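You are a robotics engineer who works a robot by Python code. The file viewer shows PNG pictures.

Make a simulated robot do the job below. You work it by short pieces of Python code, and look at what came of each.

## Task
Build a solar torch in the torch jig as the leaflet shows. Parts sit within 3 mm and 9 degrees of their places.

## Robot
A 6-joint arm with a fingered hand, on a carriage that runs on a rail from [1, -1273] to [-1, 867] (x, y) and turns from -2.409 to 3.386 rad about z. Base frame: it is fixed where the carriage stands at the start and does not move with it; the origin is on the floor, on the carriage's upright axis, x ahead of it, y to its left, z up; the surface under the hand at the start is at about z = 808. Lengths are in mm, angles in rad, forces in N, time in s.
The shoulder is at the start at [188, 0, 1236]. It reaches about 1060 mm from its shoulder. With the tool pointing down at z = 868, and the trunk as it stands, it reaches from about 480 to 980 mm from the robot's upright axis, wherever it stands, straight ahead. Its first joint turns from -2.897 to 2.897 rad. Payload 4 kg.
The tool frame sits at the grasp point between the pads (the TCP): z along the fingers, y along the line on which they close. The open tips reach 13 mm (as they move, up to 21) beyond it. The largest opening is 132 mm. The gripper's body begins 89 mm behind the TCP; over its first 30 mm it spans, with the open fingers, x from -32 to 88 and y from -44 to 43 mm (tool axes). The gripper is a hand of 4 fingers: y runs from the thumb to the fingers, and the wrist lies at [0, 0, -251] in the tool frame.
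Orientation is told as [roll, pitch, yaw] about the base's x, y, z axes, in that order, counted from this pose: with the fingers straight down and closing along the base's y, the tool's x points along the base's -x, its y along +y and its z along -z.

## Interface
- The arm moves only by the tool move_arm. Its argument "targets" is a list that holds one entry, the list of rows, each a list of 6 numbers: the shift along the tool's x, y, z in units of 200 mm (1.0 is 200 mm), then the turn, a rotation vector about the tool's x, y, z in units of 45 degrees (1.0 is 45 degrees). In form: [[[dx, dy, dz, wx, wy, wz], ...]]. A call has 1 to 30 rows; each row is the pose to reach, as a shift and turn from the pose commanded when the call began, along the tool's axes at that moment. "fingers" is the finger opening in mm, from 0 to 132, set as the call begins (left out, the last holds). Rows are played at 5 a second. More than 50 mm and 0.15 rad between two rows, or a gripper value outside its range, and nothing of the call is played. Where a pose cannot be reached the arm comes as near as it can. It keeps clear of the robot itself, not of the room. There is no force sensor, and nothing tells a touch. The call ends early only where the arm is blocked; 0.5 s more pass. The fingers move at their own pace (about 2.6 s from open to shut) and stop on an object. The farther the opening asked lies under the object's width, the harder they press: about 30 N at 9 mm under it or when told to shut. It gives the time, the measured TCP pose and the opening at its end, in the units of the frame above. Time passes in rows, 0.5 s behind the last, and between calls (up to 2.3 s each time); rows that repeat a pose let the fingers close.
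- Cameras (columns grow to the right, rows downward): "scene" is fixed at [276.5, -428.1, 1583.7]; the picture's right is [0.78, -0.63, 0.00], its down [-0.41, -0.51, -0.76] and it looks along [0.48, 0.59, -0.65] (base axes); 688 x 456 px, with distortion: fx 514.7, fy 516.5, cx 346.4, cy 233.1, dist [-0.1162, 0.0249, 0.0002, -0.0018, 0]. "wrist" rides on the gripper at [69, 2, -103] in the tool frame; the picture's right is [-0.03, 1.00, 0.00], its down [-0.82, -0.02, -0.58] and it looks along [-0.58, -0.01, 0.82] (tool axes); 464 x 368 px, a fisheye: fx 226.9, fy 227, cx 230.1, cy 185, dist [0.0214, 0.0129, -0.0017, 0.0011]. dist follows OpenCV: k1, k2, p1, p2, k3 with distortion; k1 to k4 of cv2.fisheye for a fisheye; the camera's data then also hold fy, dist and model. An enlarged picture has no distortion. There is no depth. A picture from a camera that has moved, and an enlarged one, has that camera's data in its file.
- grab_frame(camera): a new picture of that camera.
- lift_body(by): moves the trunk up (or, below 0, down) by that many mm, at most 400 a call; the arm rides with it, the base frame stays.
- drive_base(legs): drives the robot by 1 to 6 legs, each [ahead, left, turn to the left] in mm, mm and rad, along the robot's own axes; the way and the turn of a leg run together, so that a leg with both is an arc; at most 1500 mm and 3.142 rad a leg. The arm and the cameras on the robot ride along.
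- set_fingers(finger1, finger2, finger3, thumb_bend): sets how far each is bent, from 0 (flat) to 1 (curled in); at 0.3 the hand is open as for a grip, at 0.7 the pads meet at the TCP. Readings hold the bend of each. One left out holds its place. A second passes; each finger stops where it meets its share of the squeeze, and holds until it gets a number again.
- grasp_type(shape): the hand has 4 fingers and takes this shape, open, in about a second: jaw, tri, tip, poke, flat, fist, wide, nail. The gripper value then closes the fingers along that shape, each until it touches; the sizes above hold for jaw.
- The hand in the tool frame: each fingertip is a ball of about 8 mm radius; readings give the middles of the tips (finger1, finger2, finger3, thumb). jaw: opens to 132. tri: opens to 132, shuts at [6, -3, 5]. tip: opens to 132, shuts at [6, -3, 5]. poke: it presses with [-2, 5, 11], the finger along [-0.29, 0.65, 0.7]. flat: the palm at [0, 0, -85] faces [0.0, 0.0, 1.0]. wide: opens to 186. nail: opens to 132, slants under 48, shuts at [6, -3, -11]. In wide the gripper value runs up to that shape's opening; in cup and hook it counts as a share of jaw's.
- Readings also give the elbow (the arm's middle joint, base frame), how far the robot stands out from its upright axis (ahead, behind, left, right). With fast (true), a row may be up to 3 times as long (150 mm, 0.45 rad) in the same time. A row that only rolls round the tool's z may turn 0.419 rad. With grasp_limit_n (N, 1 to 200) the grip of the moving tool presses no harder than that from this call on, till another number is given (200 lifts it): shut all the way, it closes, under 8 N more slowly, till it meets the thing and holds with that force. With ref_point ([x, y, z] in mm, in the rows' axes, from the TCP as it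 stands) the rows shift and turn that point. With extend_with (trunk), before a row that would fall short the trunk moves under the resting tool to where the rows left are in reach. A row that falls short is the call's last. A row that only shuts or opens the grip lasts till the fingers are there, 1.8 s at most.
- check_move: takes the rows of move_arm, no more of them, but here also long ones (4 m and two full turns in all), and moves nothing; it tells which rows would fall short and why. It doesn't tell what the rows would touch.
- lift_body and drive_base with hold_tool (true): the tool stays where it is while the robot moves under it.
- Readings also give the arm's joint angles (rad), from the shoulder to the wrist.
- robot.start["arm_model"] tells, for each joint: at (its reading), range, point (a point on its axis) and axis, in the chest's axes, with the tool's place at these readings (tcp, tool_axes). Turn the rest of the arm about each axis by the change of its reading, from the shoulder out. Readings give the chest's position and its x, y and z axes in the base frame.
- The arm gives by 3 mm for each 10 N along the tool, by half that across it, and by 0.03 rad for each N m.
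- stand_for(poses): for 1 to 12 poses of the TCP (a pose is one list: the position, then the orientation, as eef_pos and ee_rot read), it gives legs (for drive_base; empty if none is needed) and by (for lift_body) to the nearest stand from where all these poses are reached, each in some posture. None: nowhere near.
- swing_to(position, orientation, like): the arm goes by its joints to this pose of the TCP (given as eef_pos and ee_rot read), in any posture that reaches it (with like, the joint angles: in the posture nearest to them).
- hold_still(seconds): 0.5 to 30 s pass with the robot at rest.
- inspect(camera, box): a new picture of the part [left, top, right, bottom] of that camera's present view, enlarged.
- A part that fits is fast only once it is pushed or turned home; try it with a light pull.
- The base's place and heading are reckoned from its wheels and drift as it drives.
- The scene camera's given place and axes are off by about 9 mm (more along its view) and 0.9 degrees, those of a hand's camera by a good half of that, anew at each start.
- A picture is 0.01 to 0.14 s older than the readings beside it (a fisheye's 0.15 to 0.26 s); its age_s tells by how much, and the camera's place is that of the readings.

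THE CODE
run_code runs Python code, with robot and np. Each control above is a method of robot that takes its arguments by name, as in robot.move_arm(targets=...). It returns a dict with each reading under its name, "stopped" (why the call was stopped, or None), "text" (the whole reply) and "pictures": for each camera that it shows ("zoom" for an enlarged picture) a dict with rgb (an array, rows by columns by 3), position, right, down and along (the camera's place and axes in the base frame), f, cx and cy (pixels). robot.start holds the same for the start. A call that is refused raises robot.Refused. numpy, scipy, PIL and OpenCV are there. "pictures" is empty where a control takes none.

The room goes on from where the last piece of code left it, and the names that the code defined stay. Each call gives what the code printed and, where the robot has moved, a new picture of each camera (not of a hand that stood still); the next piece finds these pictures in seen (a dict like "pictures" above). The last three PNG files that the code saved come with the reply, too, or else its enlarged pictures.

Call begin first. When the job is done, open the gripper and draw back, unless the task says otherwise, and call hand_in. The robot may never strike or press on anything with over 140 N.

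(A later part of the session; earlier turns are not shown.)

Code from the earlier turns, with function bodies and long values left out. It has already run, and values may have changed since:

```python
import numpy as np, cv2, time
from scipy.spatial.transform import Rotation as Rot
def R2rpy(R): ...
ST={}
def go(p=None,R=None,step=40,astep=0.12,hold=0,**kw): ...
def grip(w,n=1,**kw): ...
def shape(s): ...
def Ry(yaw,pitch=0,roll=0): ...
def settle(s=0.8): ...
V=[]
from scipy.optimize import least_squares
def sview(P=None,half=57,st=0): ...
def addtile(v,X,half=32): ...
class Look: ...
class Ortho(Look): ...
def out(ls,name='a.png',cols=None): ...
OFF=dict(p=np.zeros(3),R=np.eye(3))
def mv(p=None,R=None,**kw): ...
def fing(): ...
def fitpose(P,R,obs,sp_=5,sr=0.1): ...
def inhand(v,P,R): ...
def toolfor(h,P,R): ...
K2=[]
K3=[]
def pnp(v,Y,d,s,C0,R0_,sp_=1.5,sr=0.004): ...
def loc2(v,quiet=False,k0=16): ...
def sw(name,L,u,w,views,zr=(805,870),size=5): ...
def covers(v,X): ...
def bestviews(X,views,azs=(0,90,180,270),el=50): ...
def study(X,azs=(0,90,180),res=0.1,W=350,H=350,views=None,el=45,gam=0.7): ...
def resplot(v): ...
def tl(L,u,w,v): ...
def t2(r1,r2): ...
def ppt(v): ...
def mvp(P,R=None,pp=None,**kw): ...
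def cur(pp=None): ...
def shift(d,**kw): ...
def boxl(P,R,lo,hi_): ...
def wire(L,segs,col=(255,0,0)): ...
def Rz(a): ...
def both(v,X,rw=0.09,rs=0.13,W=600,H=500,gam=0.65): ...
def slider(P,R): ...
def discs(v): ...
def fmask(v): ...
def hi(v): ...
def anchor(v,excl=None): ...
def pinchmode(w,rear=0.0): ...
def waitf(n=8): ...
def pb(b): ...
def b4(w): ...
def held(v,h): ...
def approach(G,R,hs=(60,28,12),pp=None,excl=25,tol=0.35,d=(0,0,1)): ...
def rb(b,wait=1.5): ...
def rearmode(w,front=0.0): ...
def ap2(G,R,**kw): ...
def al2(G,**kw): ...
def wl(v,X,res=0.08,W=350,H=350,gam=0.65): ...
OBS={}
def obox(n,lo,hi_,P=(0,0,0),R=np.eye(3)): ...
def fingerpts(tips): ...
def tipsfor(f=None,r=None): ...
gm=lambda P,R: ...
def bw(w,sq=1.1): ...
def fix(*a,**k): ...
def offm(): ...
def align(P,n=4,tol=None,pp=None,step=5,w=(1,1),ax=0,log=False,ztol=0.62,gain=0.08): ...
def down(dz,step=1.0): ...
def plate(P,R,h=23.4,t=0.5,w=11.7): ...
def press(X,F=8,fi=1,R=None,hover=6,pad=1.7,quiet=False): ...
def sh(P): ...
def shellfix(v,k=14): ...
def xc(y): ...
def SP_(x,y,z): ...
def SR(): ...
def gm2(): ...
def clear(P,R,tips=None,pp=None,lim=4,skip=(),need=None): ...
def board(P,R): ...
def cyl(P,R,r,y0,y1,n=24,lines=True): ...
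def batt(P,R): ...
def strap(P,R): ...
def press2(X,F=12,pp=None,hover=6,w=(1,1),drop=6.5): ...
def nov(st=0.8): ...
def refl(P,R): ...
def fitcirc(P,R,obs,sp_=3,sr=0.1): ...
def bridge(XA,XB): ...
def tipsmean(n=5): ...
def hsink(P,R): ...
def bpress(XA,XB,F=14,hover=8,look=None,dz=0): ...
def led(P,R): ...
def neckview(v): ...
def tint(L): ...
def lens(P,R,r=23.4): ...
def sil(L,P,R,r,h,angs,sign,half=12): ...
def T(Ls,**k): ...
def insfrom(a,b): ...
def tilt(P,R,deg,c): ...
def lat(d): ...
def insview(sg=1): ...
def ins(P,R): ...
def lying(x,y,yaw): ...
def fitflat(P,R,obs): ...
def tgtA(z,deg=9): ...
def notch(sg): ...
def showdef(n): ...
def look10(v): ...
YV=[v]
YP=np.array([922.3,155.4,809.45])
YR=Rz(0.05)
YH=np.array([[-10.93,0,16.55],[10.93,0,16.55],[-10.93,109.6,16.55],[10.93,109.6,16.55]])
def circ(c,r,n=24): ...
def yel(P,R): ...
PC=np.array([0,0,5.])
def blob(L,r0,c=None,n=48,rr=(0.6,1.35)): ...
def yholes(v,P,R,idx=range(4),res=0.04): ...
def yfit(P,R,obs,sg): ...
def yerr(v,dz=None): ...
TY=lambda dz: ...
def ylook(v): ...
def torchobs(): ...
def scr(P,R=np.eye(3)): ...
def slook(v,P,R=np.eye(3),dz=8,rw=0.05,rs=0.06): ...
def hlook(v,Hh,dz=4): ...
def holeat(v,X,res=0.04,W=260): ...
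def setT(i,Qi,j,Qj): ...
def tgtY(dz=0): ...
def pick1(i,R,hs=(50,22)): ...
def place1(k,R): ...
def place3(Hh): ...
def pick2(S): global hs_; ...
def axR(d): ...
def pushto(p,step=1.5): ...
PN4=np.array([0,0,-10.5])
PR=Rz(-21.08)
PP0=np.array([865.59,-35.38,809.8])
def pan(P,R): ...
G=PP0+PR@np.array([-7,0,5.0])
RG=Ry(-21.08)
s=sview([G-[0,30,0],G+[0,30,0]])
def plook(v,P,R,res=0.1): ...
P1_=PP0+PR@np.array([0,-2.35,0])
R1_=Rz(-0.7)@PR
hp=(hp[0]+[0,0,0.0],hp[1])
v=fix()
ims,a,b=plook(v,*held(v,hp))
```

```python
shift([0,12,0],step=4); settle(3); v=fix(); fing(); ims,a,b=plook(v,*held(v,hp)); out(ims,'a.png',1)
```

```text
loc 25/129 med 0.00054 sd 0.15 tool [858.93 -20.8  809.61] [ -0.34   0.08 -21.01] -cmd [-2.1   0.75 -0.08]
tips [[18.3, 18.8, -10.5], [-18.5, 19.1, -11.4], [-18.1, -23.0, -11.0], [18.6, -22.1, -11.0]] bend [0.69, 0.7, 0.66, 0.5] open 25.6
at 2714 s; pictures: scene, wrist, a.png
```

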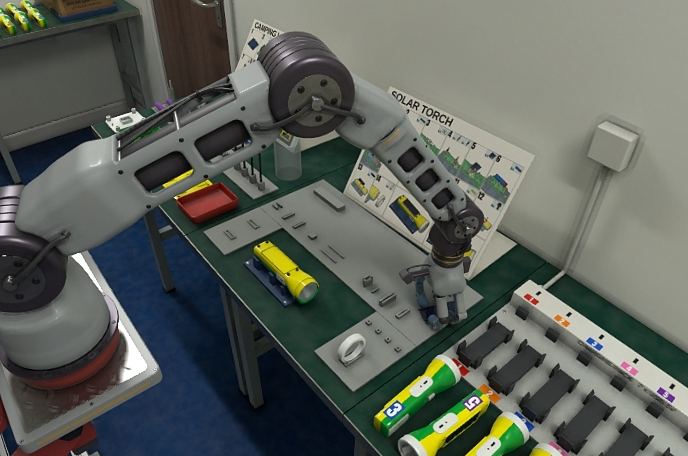

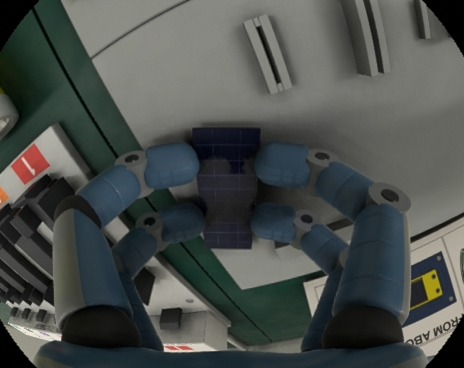

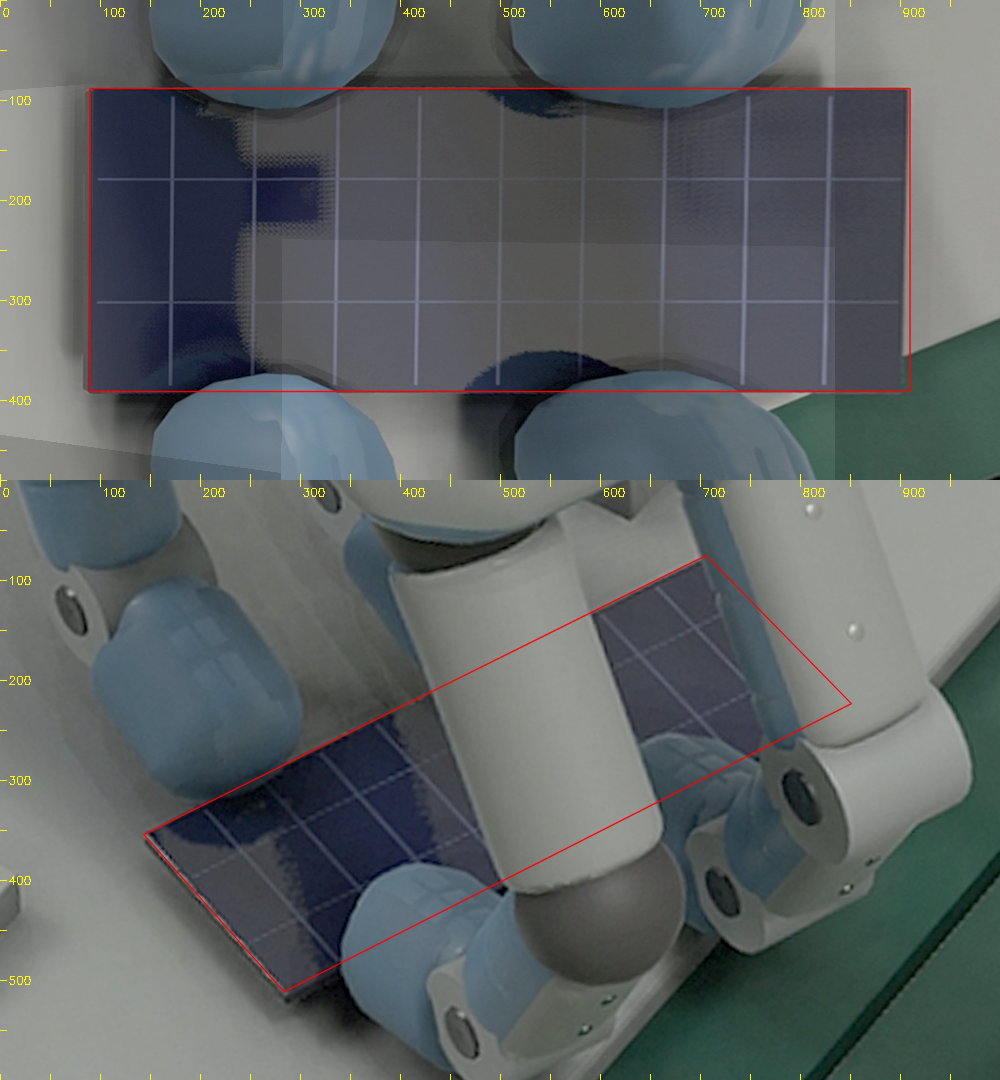

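```python
P_,R_=held(v,hp)
obs=[(a,[k*8.2,sg*6.12,2.1],uv) for k,sg,uv in [(-4,1,(173,179)),(-4,-1,(171,302)),(0,1,(501,179)),(0,-1,(499,302)),(4,1,(829,179)),(4,-1,(825,302))]]+[(b,[-41,15.15,2],(146,354)),(b,[-41,-15.15,2],(288,513))]
P2,R2=fitpose(P_,R_,obs); hp=inhand(v,P2,R2); print(hp[0])
w=YV[-1]; Ls=[Ortho(w,YP+YR@np.array([x,y,19.0]),0.03,330,330,gam=1.0) for y in (89.5,7) for x in (16,-16)]
w=YV[1]; Ls+=[Ortho(w,YP+YR@np.array([x,y,19.0]),0.03,330,330,gam=1.0) for y in (89.5,7) for x in (16,-16)]
out([Look.ticks(L) for L in Ls],'a.png',4)
```

```text
fit [ 0.2  -0.17 -0.34] [ 1.03 -0.36  0.03] res [ 0.5  0.7  1.5 -0.3 -0.   0.5  0.2 -0.5 -0.7  0.4  0.7 -0.6 -0.3  0.  -1.9  1.5]
[-7.28 -2.15 -5.62]
at 2714 s; pictures: a.png
```

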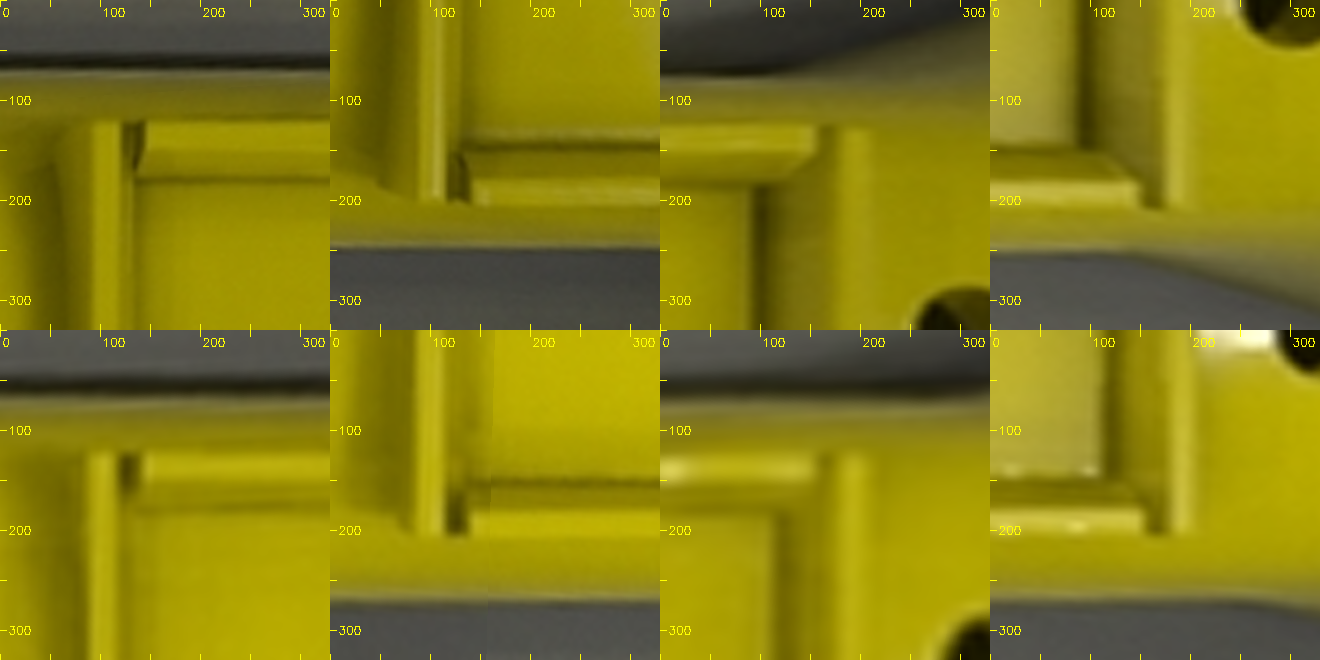

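```python
OBS.pop('panel'); shift([0,0,32],step=8); shift([0,0,50],step=15)
def tgtP(dz=0): P,R=tgtY(0); return P+R@np.array([0,48.75,16.55+dz]),R@Rz(-90)
p,R=toolfor(hp,*tgtP(30)); print(p,np.degrees(R2rpy(R)))
mv([p[0],p[1],892],R,step=18,astep=0.08); v=fix(); p,R=toolfor(hp,*tgtP(18)); mv(p,R,step=6); v=fix(); fing()
def flook(v):
    P,R=tgtY(0); P2,R2=held(v,hp); T_,RT_=tgtP(0); print('err',R.T@(P2-T_),np.degrees(Rot.from_matrix(R2@RT_.T).as_rotvec()))
    fr=[P+np.array([[-17.2,5.8,19],[17.2,5.8,19],[17.2,91.7,19],[-17.2,91.7,19],[-17.2,5.8,19]])@R.T]+[P+circ(h+[0,0,1.9],3.55)@R.T for h in YH]
    a=Ortho(v,P+R@[0,55,19.],0.11,1300,450,gam=0.7); s=sview([P+R@[0,20,19.],P+R@[0,80,19.]]); b=Look(s,P+R@[0,48,22.],0.11,1300,800,gam=0.7)
    for L in (a,b): wire(L,fr,(0,255,255)); wire(L,pan(P2,R2))
    out([a,b],'a.png',1); return a,b
a,b=flook(v)
```

```text
[671.23 264.52 886.05] [ -1.4    0.15 -88.53]
loc 84/198 med 0.00048 sd 0.05 tool [674.06 262.46 893.42] [ -1.28   0.28 -88.76] -cmd [ 0.73 -1.32  1.35]
loc 45/104 med 0.00066 sd 0.09 tool [671.25 264.44 873.11] [ -1.16   0.3  -88.23] -cmd [ 0.75 -1.4   0.41]
tips [[18.0, 18.8, -12.3], [-18.5, 19.1, -11.4], [-18.1, -23.8, -11.4], [18.6, -22.1, -11.0]] bend [0.7, 0.7, 0.66, 0.5] open 25.2
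err [ 0.03 -0.11 17.03] [ 0.16 -0.23  0.3 ]
at 2724 s; pictures: scene, wrist, a.png
```

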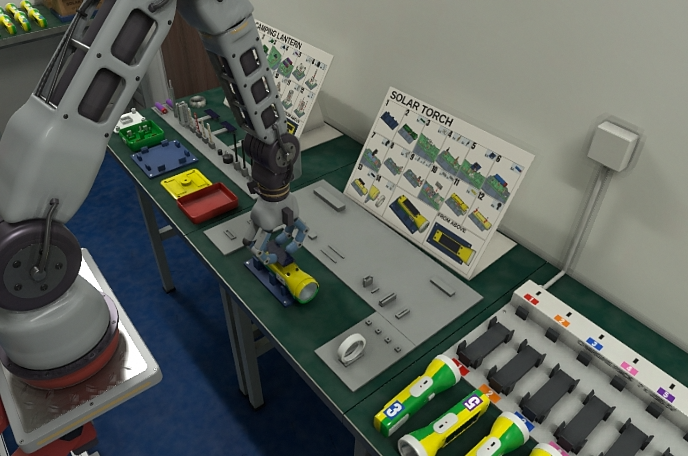

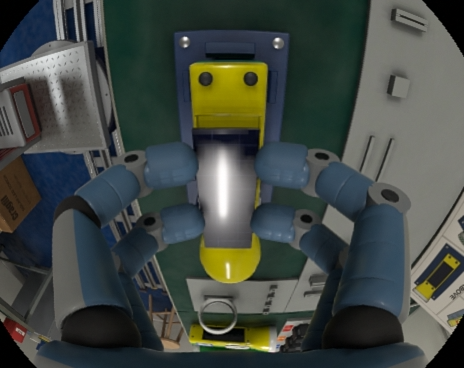

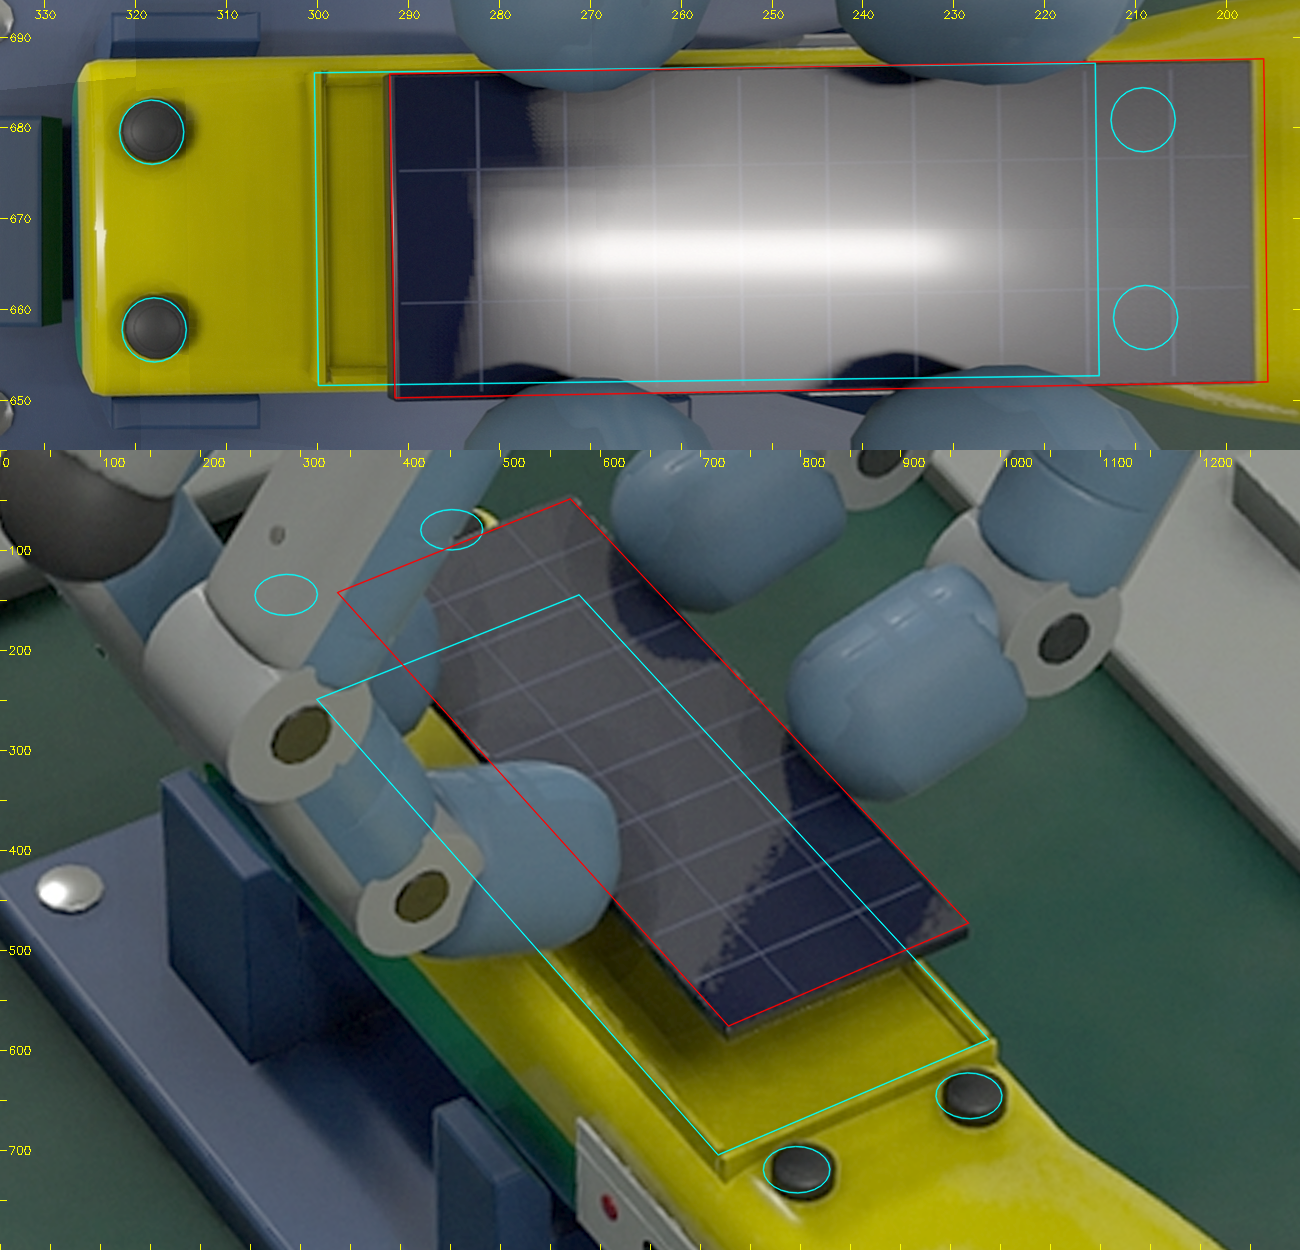

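```python
v=align(tgtP(9)[0],pp=hp[0],n=1,step=4); v=align(tgtP(4.2)[0],pp=hp[0],n=2,step=2); a,b=flook(v)
```

```text
align n 42 err [-0.73  0.51  0.34] rpy [ -1.15   0.31 -88.23]
align n 39 err [ 0.21 -0.25 -0.02] rpy [ -1.19   0.28 -88.22]
err [ 0.21 -0.25  4.18] [ 0.14 -0.2   0.31]
at 2727 s; pictures: scene, wrist, a.png
```

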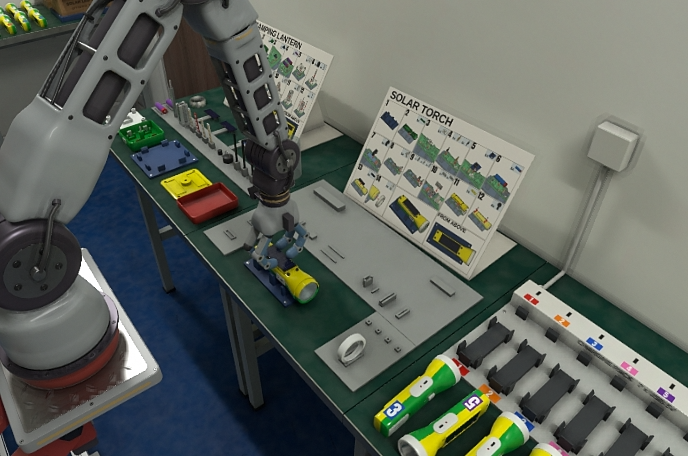

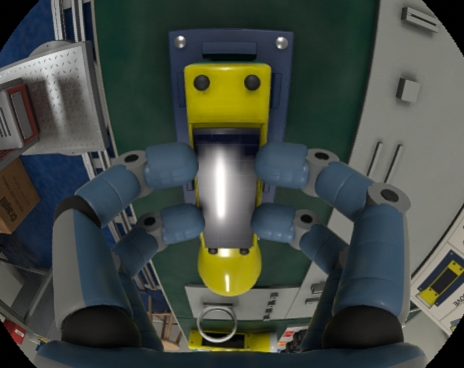

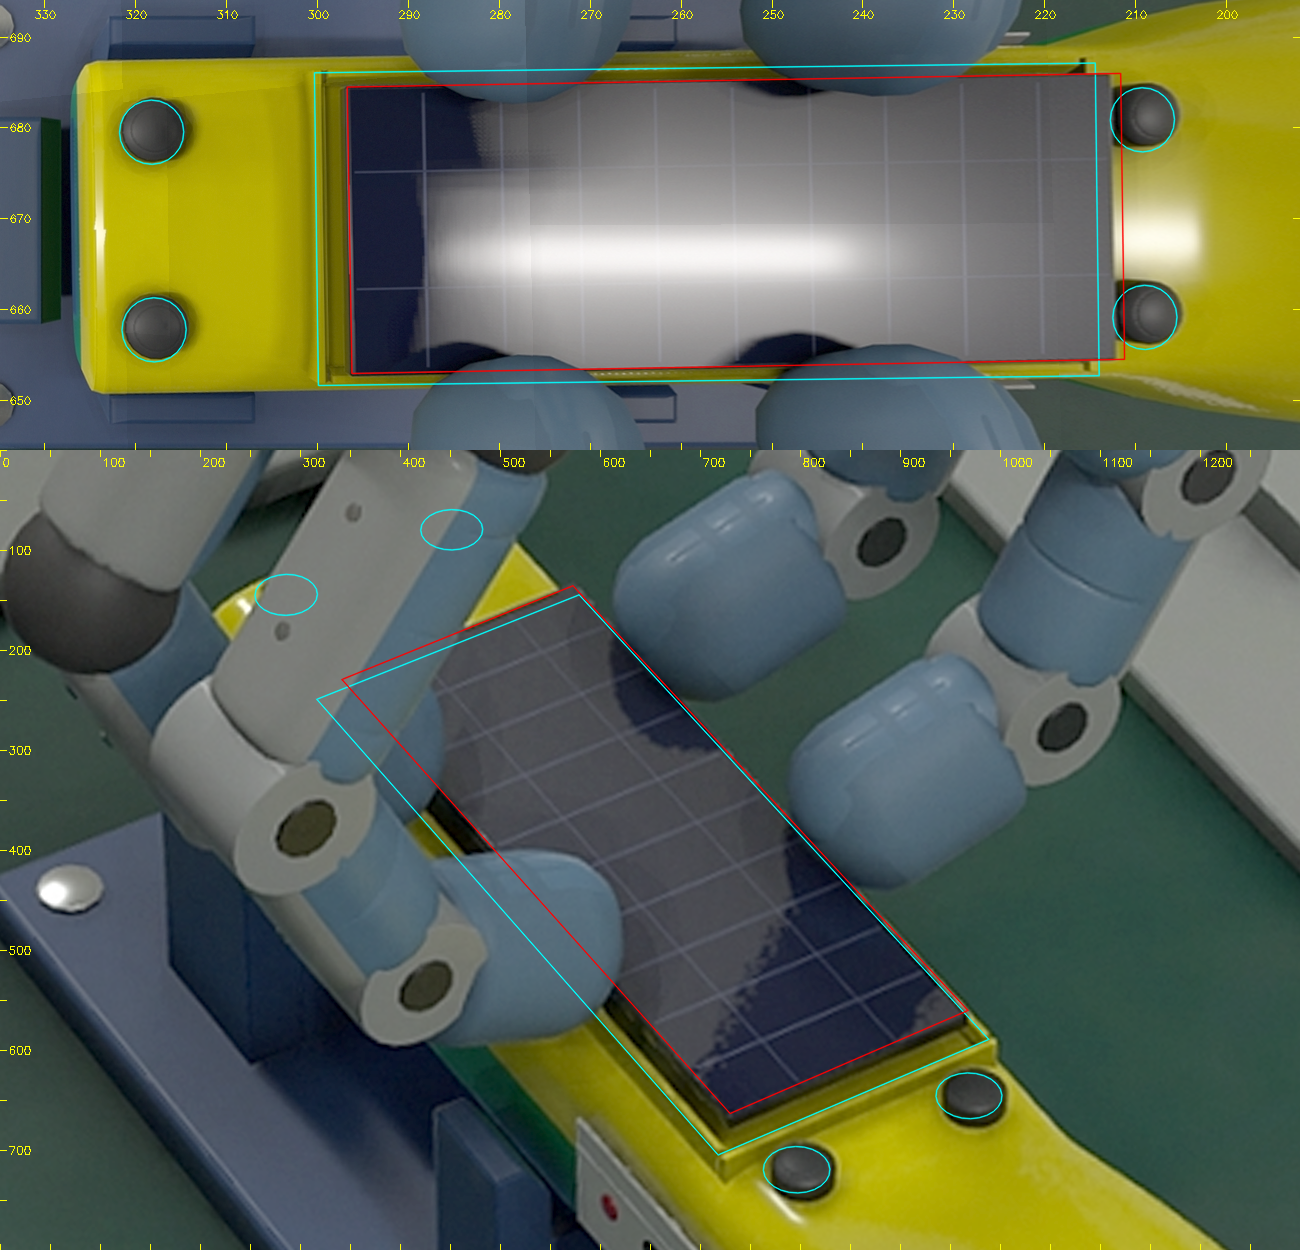

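```python
for i in range(2):
    go(ST['cp']+[0,0,-1]); v=fix(quiet=True); print(held(v,hp)[0]-tgtP(0)[0],OFF['p'])
grip(40,6); waitf(); fing(); shift([0,0,12],step=3); shift([0,0,20],step=10); v=fix()
P,R=tgtY(0); a=Ortho(v,P+R@[0,55,18.6],0.11,1300,450,gam=0.7); s=sview([P+R@[0,20,19.],P+R@[0,80,19.]]); b=Look(s,P+R@[0,48,19.],0.11,1300,800,gam=0.7); out([a,b],'a.png',1)
```

```text
[ 0.25 -0.24  3.19] [ 0.53 -1.15  0.72]
[ 0.22 -0.25  2.13] [ 0.5  -1.16  0.66]
tips [[18.3, 27.0, -11.5], [-17.8, 28.0, -11.1], [-18.4, -27.6, -11.8], [19.2, -29.1, -11.3]] bend [0.62, 0.62, 0.62, 0.44] open 38.6
loc 89/223 med 0.00041 sd 0.04 tool [670.76 263.49 890.41] [ -1.27   0.26 -88.23] -cmd [-0.17 -1.96  0.87]
at 2736 s; pictures: scene, wrist, a.png
```

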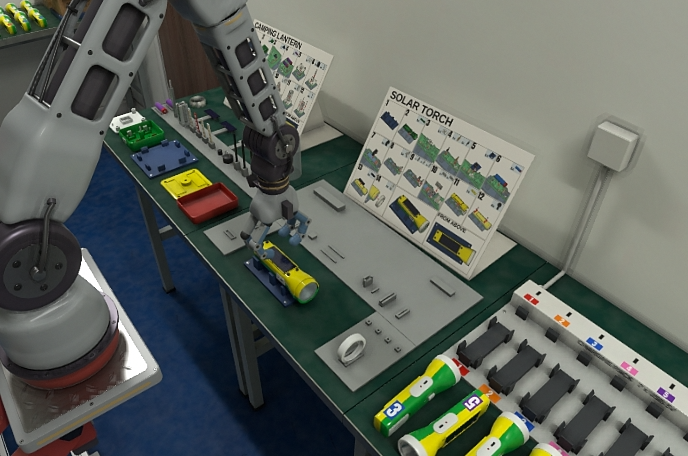

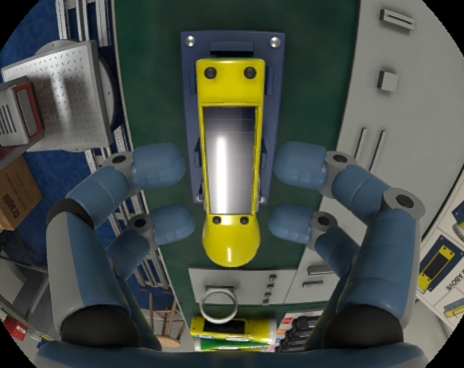

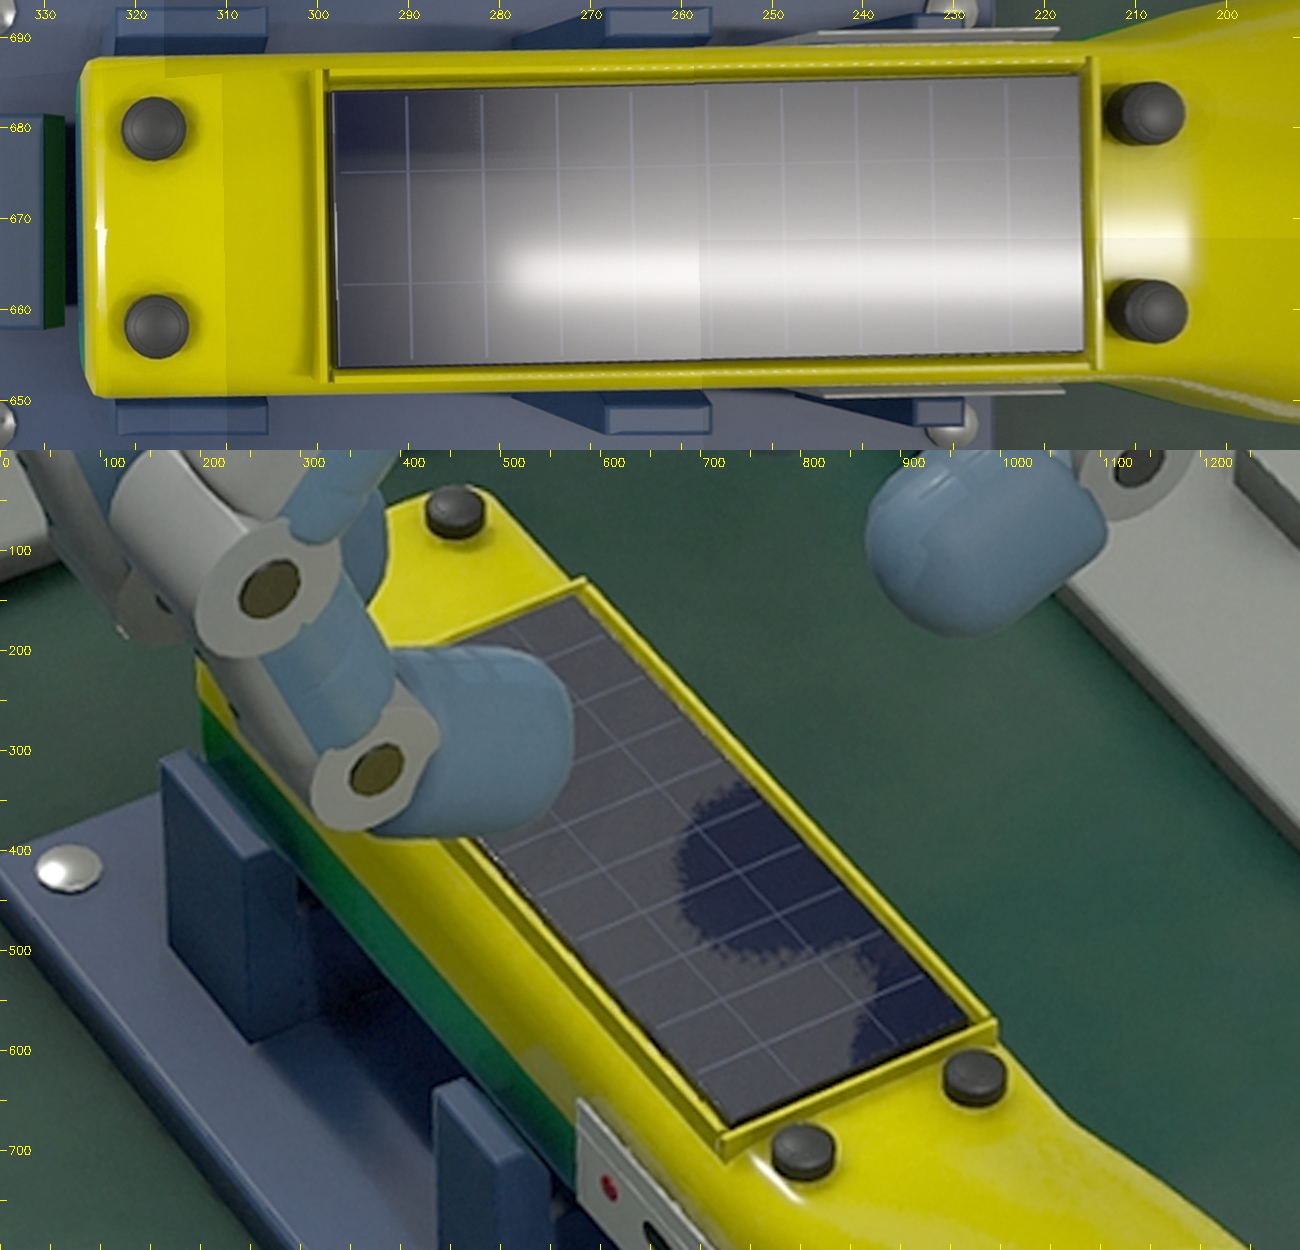

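```python
shift([0,0,20],step=10); shape('jaw'); grip(3,12,grasp_limit_n=12); waitf(); fing()
Xp=tgtP(2.0)[0]; mvp(Xp+[0,0,25],Ry(-89.2),pp=PC,step=10); v=fix(); v=press2(Xp,F=20,pp=PC)
shift([0,0,45],step=15); shape('jaw'); mv([670,150,925],Ry(-90),step=25); v=fix()
P,R=tgtY(0); a=Ortho(v,P+R@[0,0,18.6],0.11,1300,560,gam=0.7); s=sview([P+R@[0,-30,9.],P+R@[0,20,19.],P+R@[0,80,19.]]); b=Look(s,P+R@[0,30,10.],0.14,1300,950,gam=0.7); out([a,b],'a.png',1)
```

```text
tips [[18.1, 10.4, 5.2], [-17.9, 8.8, 5.0], [-18.0, -10.0, 5.5], [18.0, -8.5, 4.9]] bend [0.69, 0.69, 0.69, 0.69] open 3.5
loc 66/154 med 0.00038 sd 0.07 tool [669.61 257.83 893.7 ] [ -0.19  -0.02 -89.41] -cmd [ 0.03 -1.3   0.87]
align n 53 err [-0.24  0.02  0.33] rpy [ -0.23  -0.02 -89.41]
pressed: top at 863.7, give 6.1 mm xy [ 0.12 -0.03]
loc 108/427 med 0.00036 sd 0.10 tool [669.25 150.32 924.87] [  0.21  -0.12 -89.93] -cmd [-0.5  -0.84  0.57]
at 2759 s; pictures: scene, wrist, a.png
```

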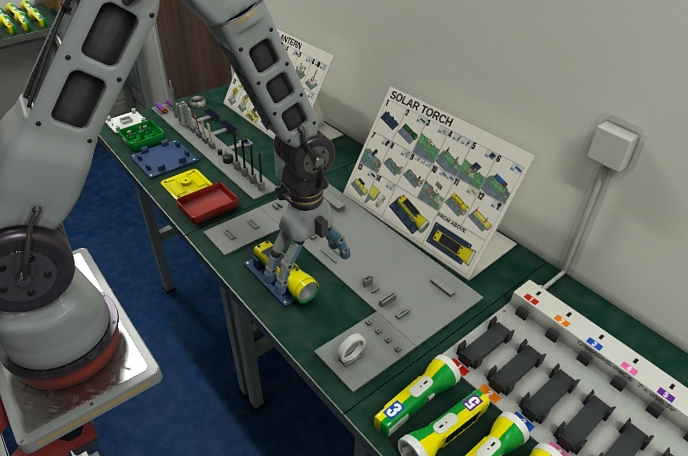

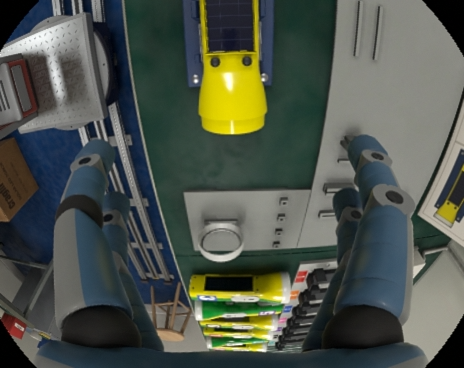

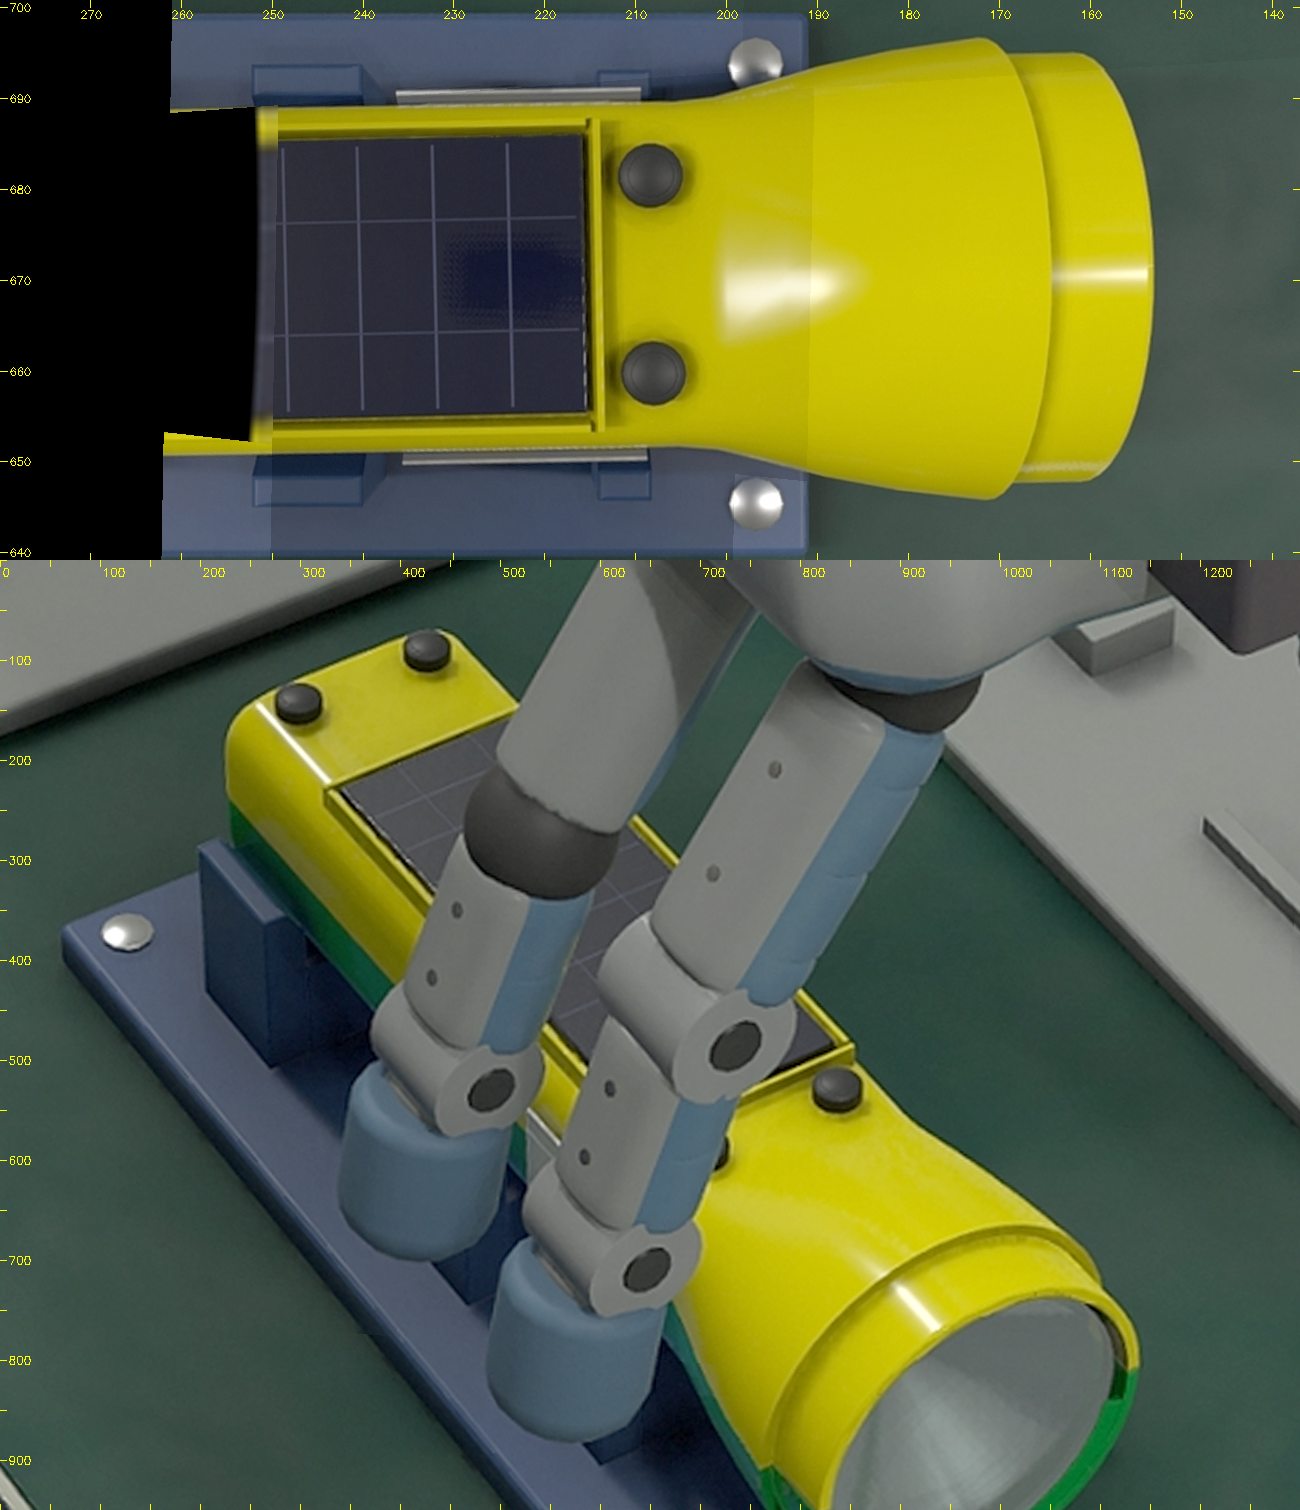

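```python
XRg=np.array([652,10,840.]); RV=[]
for y in (60,-55):
    mv([652,y,925],Ry(-90),step=30); v=fix(); addtile(v,XRg,48); RV.append(v)
mv([652,60,960],Ry(-90),step=30); s=sview([XRg])
a=Look(RV[0],XRg,0.11,700,700,gam=0.9); b=Look(s,XRg,0.11,700,700,gam=0.9); c=Ortho(RV[1],XRg,0.11,700,700,gam=0.9)
d=study(XRg,(0,),0.11,700,700,views=K2+K3+V,gam=0.9)[1]
out([a,b,c,d],'a.png',2)
```

```text
loc 91/268 med 0.00055 sd 0.14 tool [652.39  60.44 924.63] [ -0.32   0.35 -89.98] -cmd [-0.12 -0.39  0.2 ]
loc 43/249 med 0.00032 sd 0.16 tool [651.32 -53.25 923.88] [  0.18  -0.1  -89.84] -cmd [-0.8   1.36 -0.92]
cams [(7, 44, 161), (177, 44, 156)]
at 2764 s; pictures: scene, wrist, a.png
```

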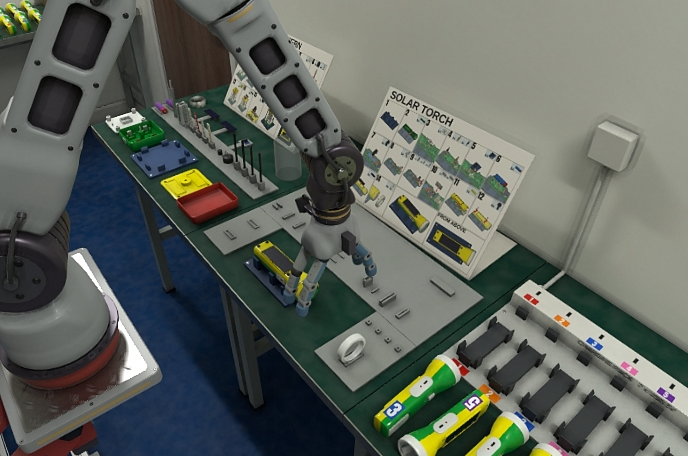

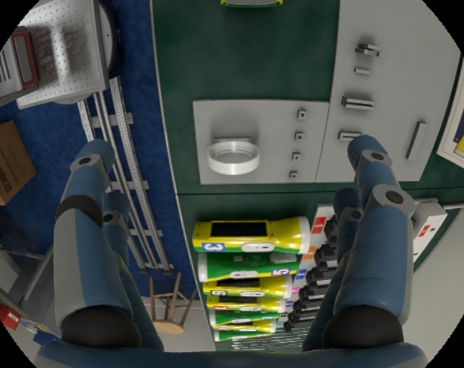

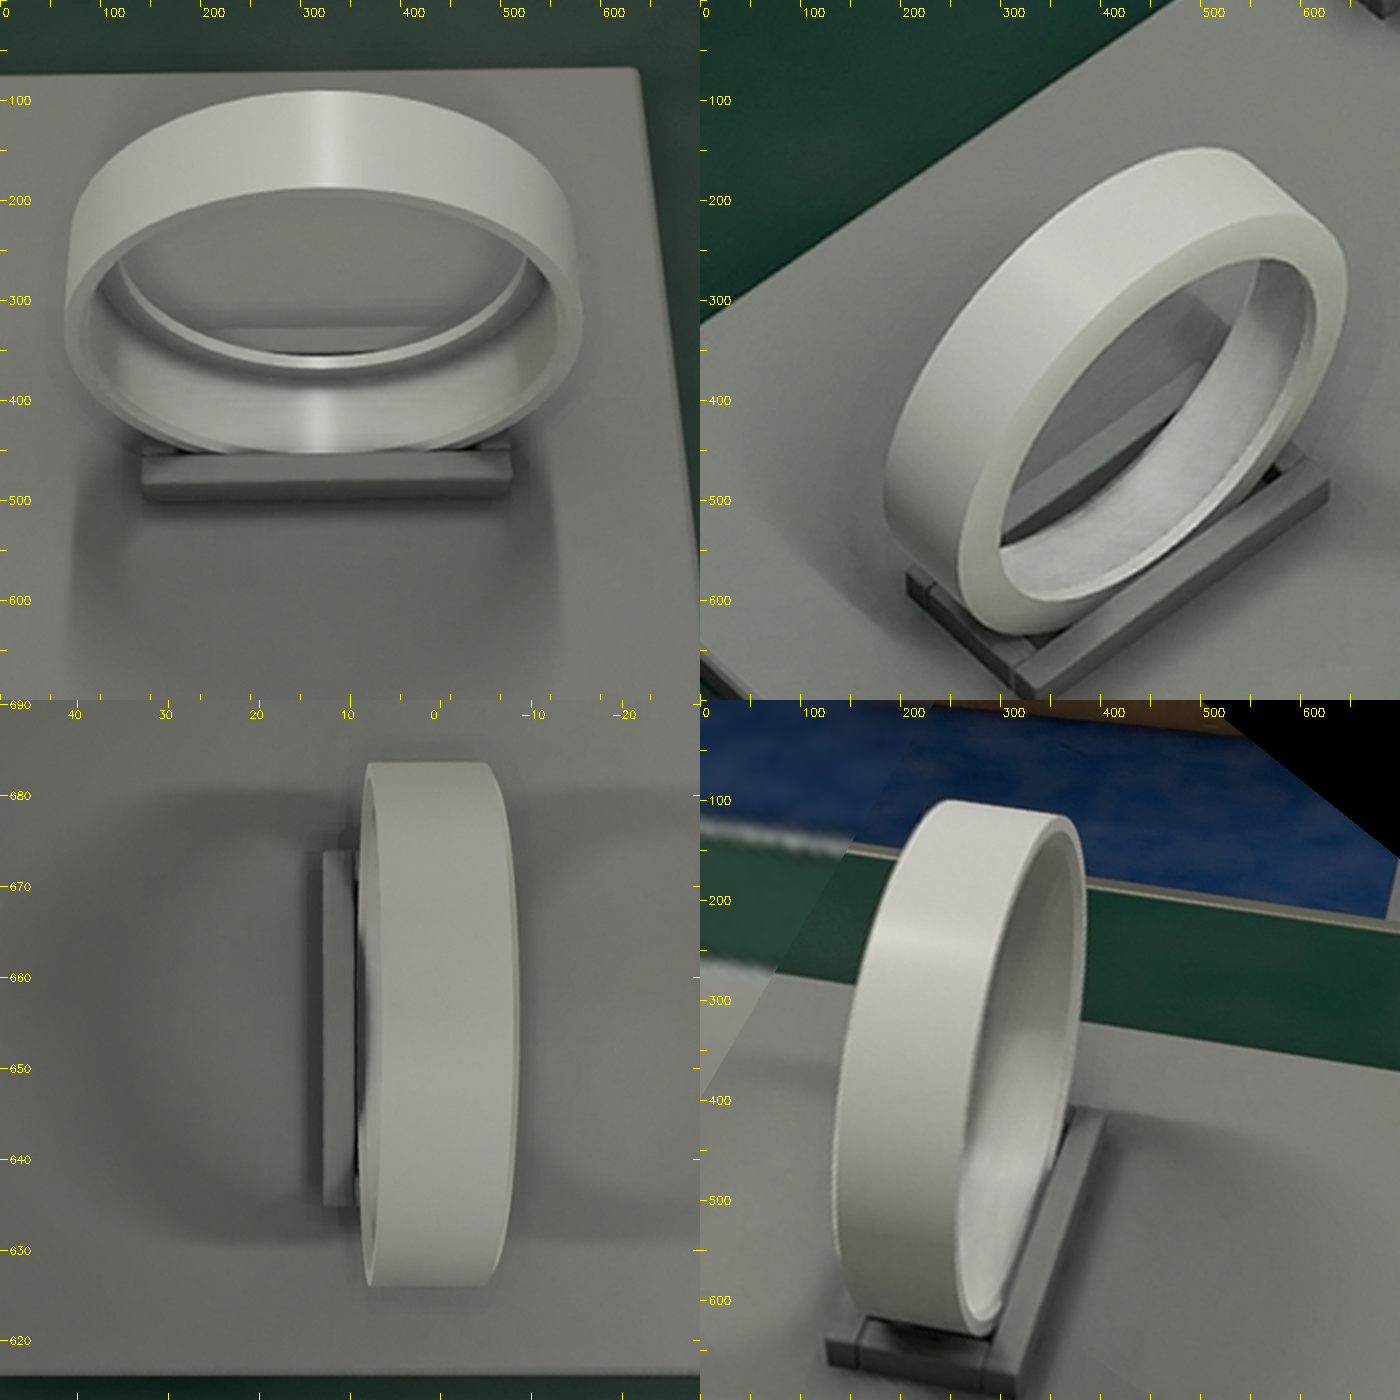

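```python
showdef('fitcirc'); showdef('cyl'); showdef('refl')
def rc(P,R,r,y,t0=0,t1=360,n=73): t=np.radians(np.linspace(t0,t1,n)); return P+np.stack([r*np.cos(t),0*t+y,r*np.sin(t)],1)@R.T
def fitring(P,R,obs,par,free,sp_=5,sr=0.1):
    # obs: (Look, r-key, y-key, [uv...]); par: dict of sizes
    def un(x): q=dict(par); q.update({k:par[k]+x[5+i] for i,k in enumerate(free)}); return P+x[:3],Rot.from_rotvec([x[3],0,x[4]]).as_matrix()@R,q
    def f(x):
        p,Q,q=un(x); r=[]
        for L,rk,yk,uvs in obs:
            C=L.px(rc(p,Q,q[rk],q[yk],n=361)); A=C[:-1]; D=C[1:]-A
            for uv in uvs:
                t=np.clip(((np.array(uv)-A)*D).sum(1)/(D*D).sum(1),0,1); E=np.array(uv)-A-t[:,None]*D; k=np.linalg.norm(E,axis=1).argmin(); r.append((D[k,0]*E[k,1]-D[k,1]*E[k,0])/np.linalg.norm(D[k]))
        return np.concatenate([r,x[:3]/sp_,x[3:5]/sr,x[5:]/3])
    o=least_squares(f,np.zeros(5+len(free)),x_scale=[1,1,1,.02,.02]+[1]*len(free)); p,Q,q=un(o.x)
    print('fit',p,np.degrees(Rot.from_matrix(Q).as_rotvec()),{k:round(float(q[k]),2) for k in free},'res',o.fun[:-5-len(free)].round(1)); return p,Q,q
RG_=dict(ro=28.3,rl=23.6,y0=0.0,y1=-13.0)
obs=[(a,'ro','y0',[(325,187),(65,325),(583,320),(150,226),(500,224)]),(a,'ro','y1',[(325,91),(150,129),(500,127)]),
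     (b,'ro','y1',[(647,275),(258,560),(320,634),(575,215)]),(b,'rl','y1',[(616,310),(300,550),(565,258),(350,601)]),(b,'ro','y0',[(500,148),(184,480)]),
     (c,'ro','y0',[(377,325),(370,63),(370,586)]),(c,'ro','y1',[(520,325)])]
RP_,RR_,RG_=fitring(np.array([654.9,7.7,838.]),np.eye(3),obs,RG_,['ro','rl','y1'])
def ring(P,R): return [rc(P,R,RG_['ro'],0),rc(P,R,RG_['ro'],RG_['y1']),rc(P,R,RG_['rl'],RG_['y1'])]
for L in (a,b,c,d): L.draw(); wire(L,ring(RP_,RR_))
a2=Look(RV[0],RP_+[25,0,0],0.03,460,460,gam=1.0); a3=Look(RV[0],RP_+[0,-8,-24],0.04,460,460,gam=1.0); a4=Look(RV[0],RP_+[-25,0,0],0.03,460,460,gam=1.0)
for L in (a2,a3,a4): wire(L,[rc(RP_,RR_,26.4,0)],(0,255,255)); wire(L,[rc(RP_,RR_,26.4,-11.4)],(0,255,0)); wire(L,[rc(RP_,RR_,RG_['rl'],-11.4)],(255,0,0))
out([a,b,c,d],'a.png',2); out([a2,a3,a4],'b.png')
```

```text
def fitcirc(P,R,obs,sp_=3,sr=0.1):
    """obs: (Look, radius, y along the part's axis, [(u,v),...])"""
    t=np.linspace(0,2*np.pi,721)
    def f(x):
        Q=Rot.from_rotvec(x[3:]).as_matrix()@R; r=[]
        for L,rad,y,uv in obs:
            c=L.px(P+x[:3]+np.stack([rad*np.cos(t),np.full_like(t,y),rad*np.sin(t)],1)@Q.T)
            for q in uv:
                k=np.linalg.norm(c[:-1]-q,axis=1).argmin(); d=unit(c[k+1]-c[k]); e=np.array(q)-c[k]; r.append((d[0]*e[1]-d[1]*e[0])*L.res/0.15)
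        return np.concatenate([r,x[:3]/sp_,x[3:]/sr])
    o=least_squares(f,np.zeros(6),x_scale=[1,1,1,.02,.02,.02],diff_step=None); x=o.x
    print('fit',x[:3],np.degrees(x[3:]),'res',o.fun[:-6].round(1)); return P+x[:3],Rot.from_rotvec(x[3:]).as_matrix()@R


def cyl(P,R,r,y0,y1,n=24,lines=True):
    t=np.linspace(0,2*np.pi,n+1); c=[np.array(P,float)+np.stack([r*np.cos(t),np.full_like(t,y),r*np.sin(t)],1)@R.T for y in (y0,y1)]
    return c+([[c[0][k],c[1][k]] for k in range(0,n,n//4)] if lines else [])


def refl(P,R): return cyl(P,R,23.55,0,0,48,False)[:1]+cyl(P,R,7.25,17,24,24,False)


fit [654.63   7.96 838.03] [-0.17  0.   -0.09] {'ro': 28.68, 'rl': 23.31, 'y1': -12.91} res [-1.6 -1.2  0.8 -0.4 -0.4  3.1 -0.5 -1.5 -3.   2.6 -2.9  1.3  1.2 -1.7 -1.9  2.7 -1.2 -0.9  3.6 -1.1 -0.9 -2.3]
at 2764 s; pictures: a.png, b.png
```

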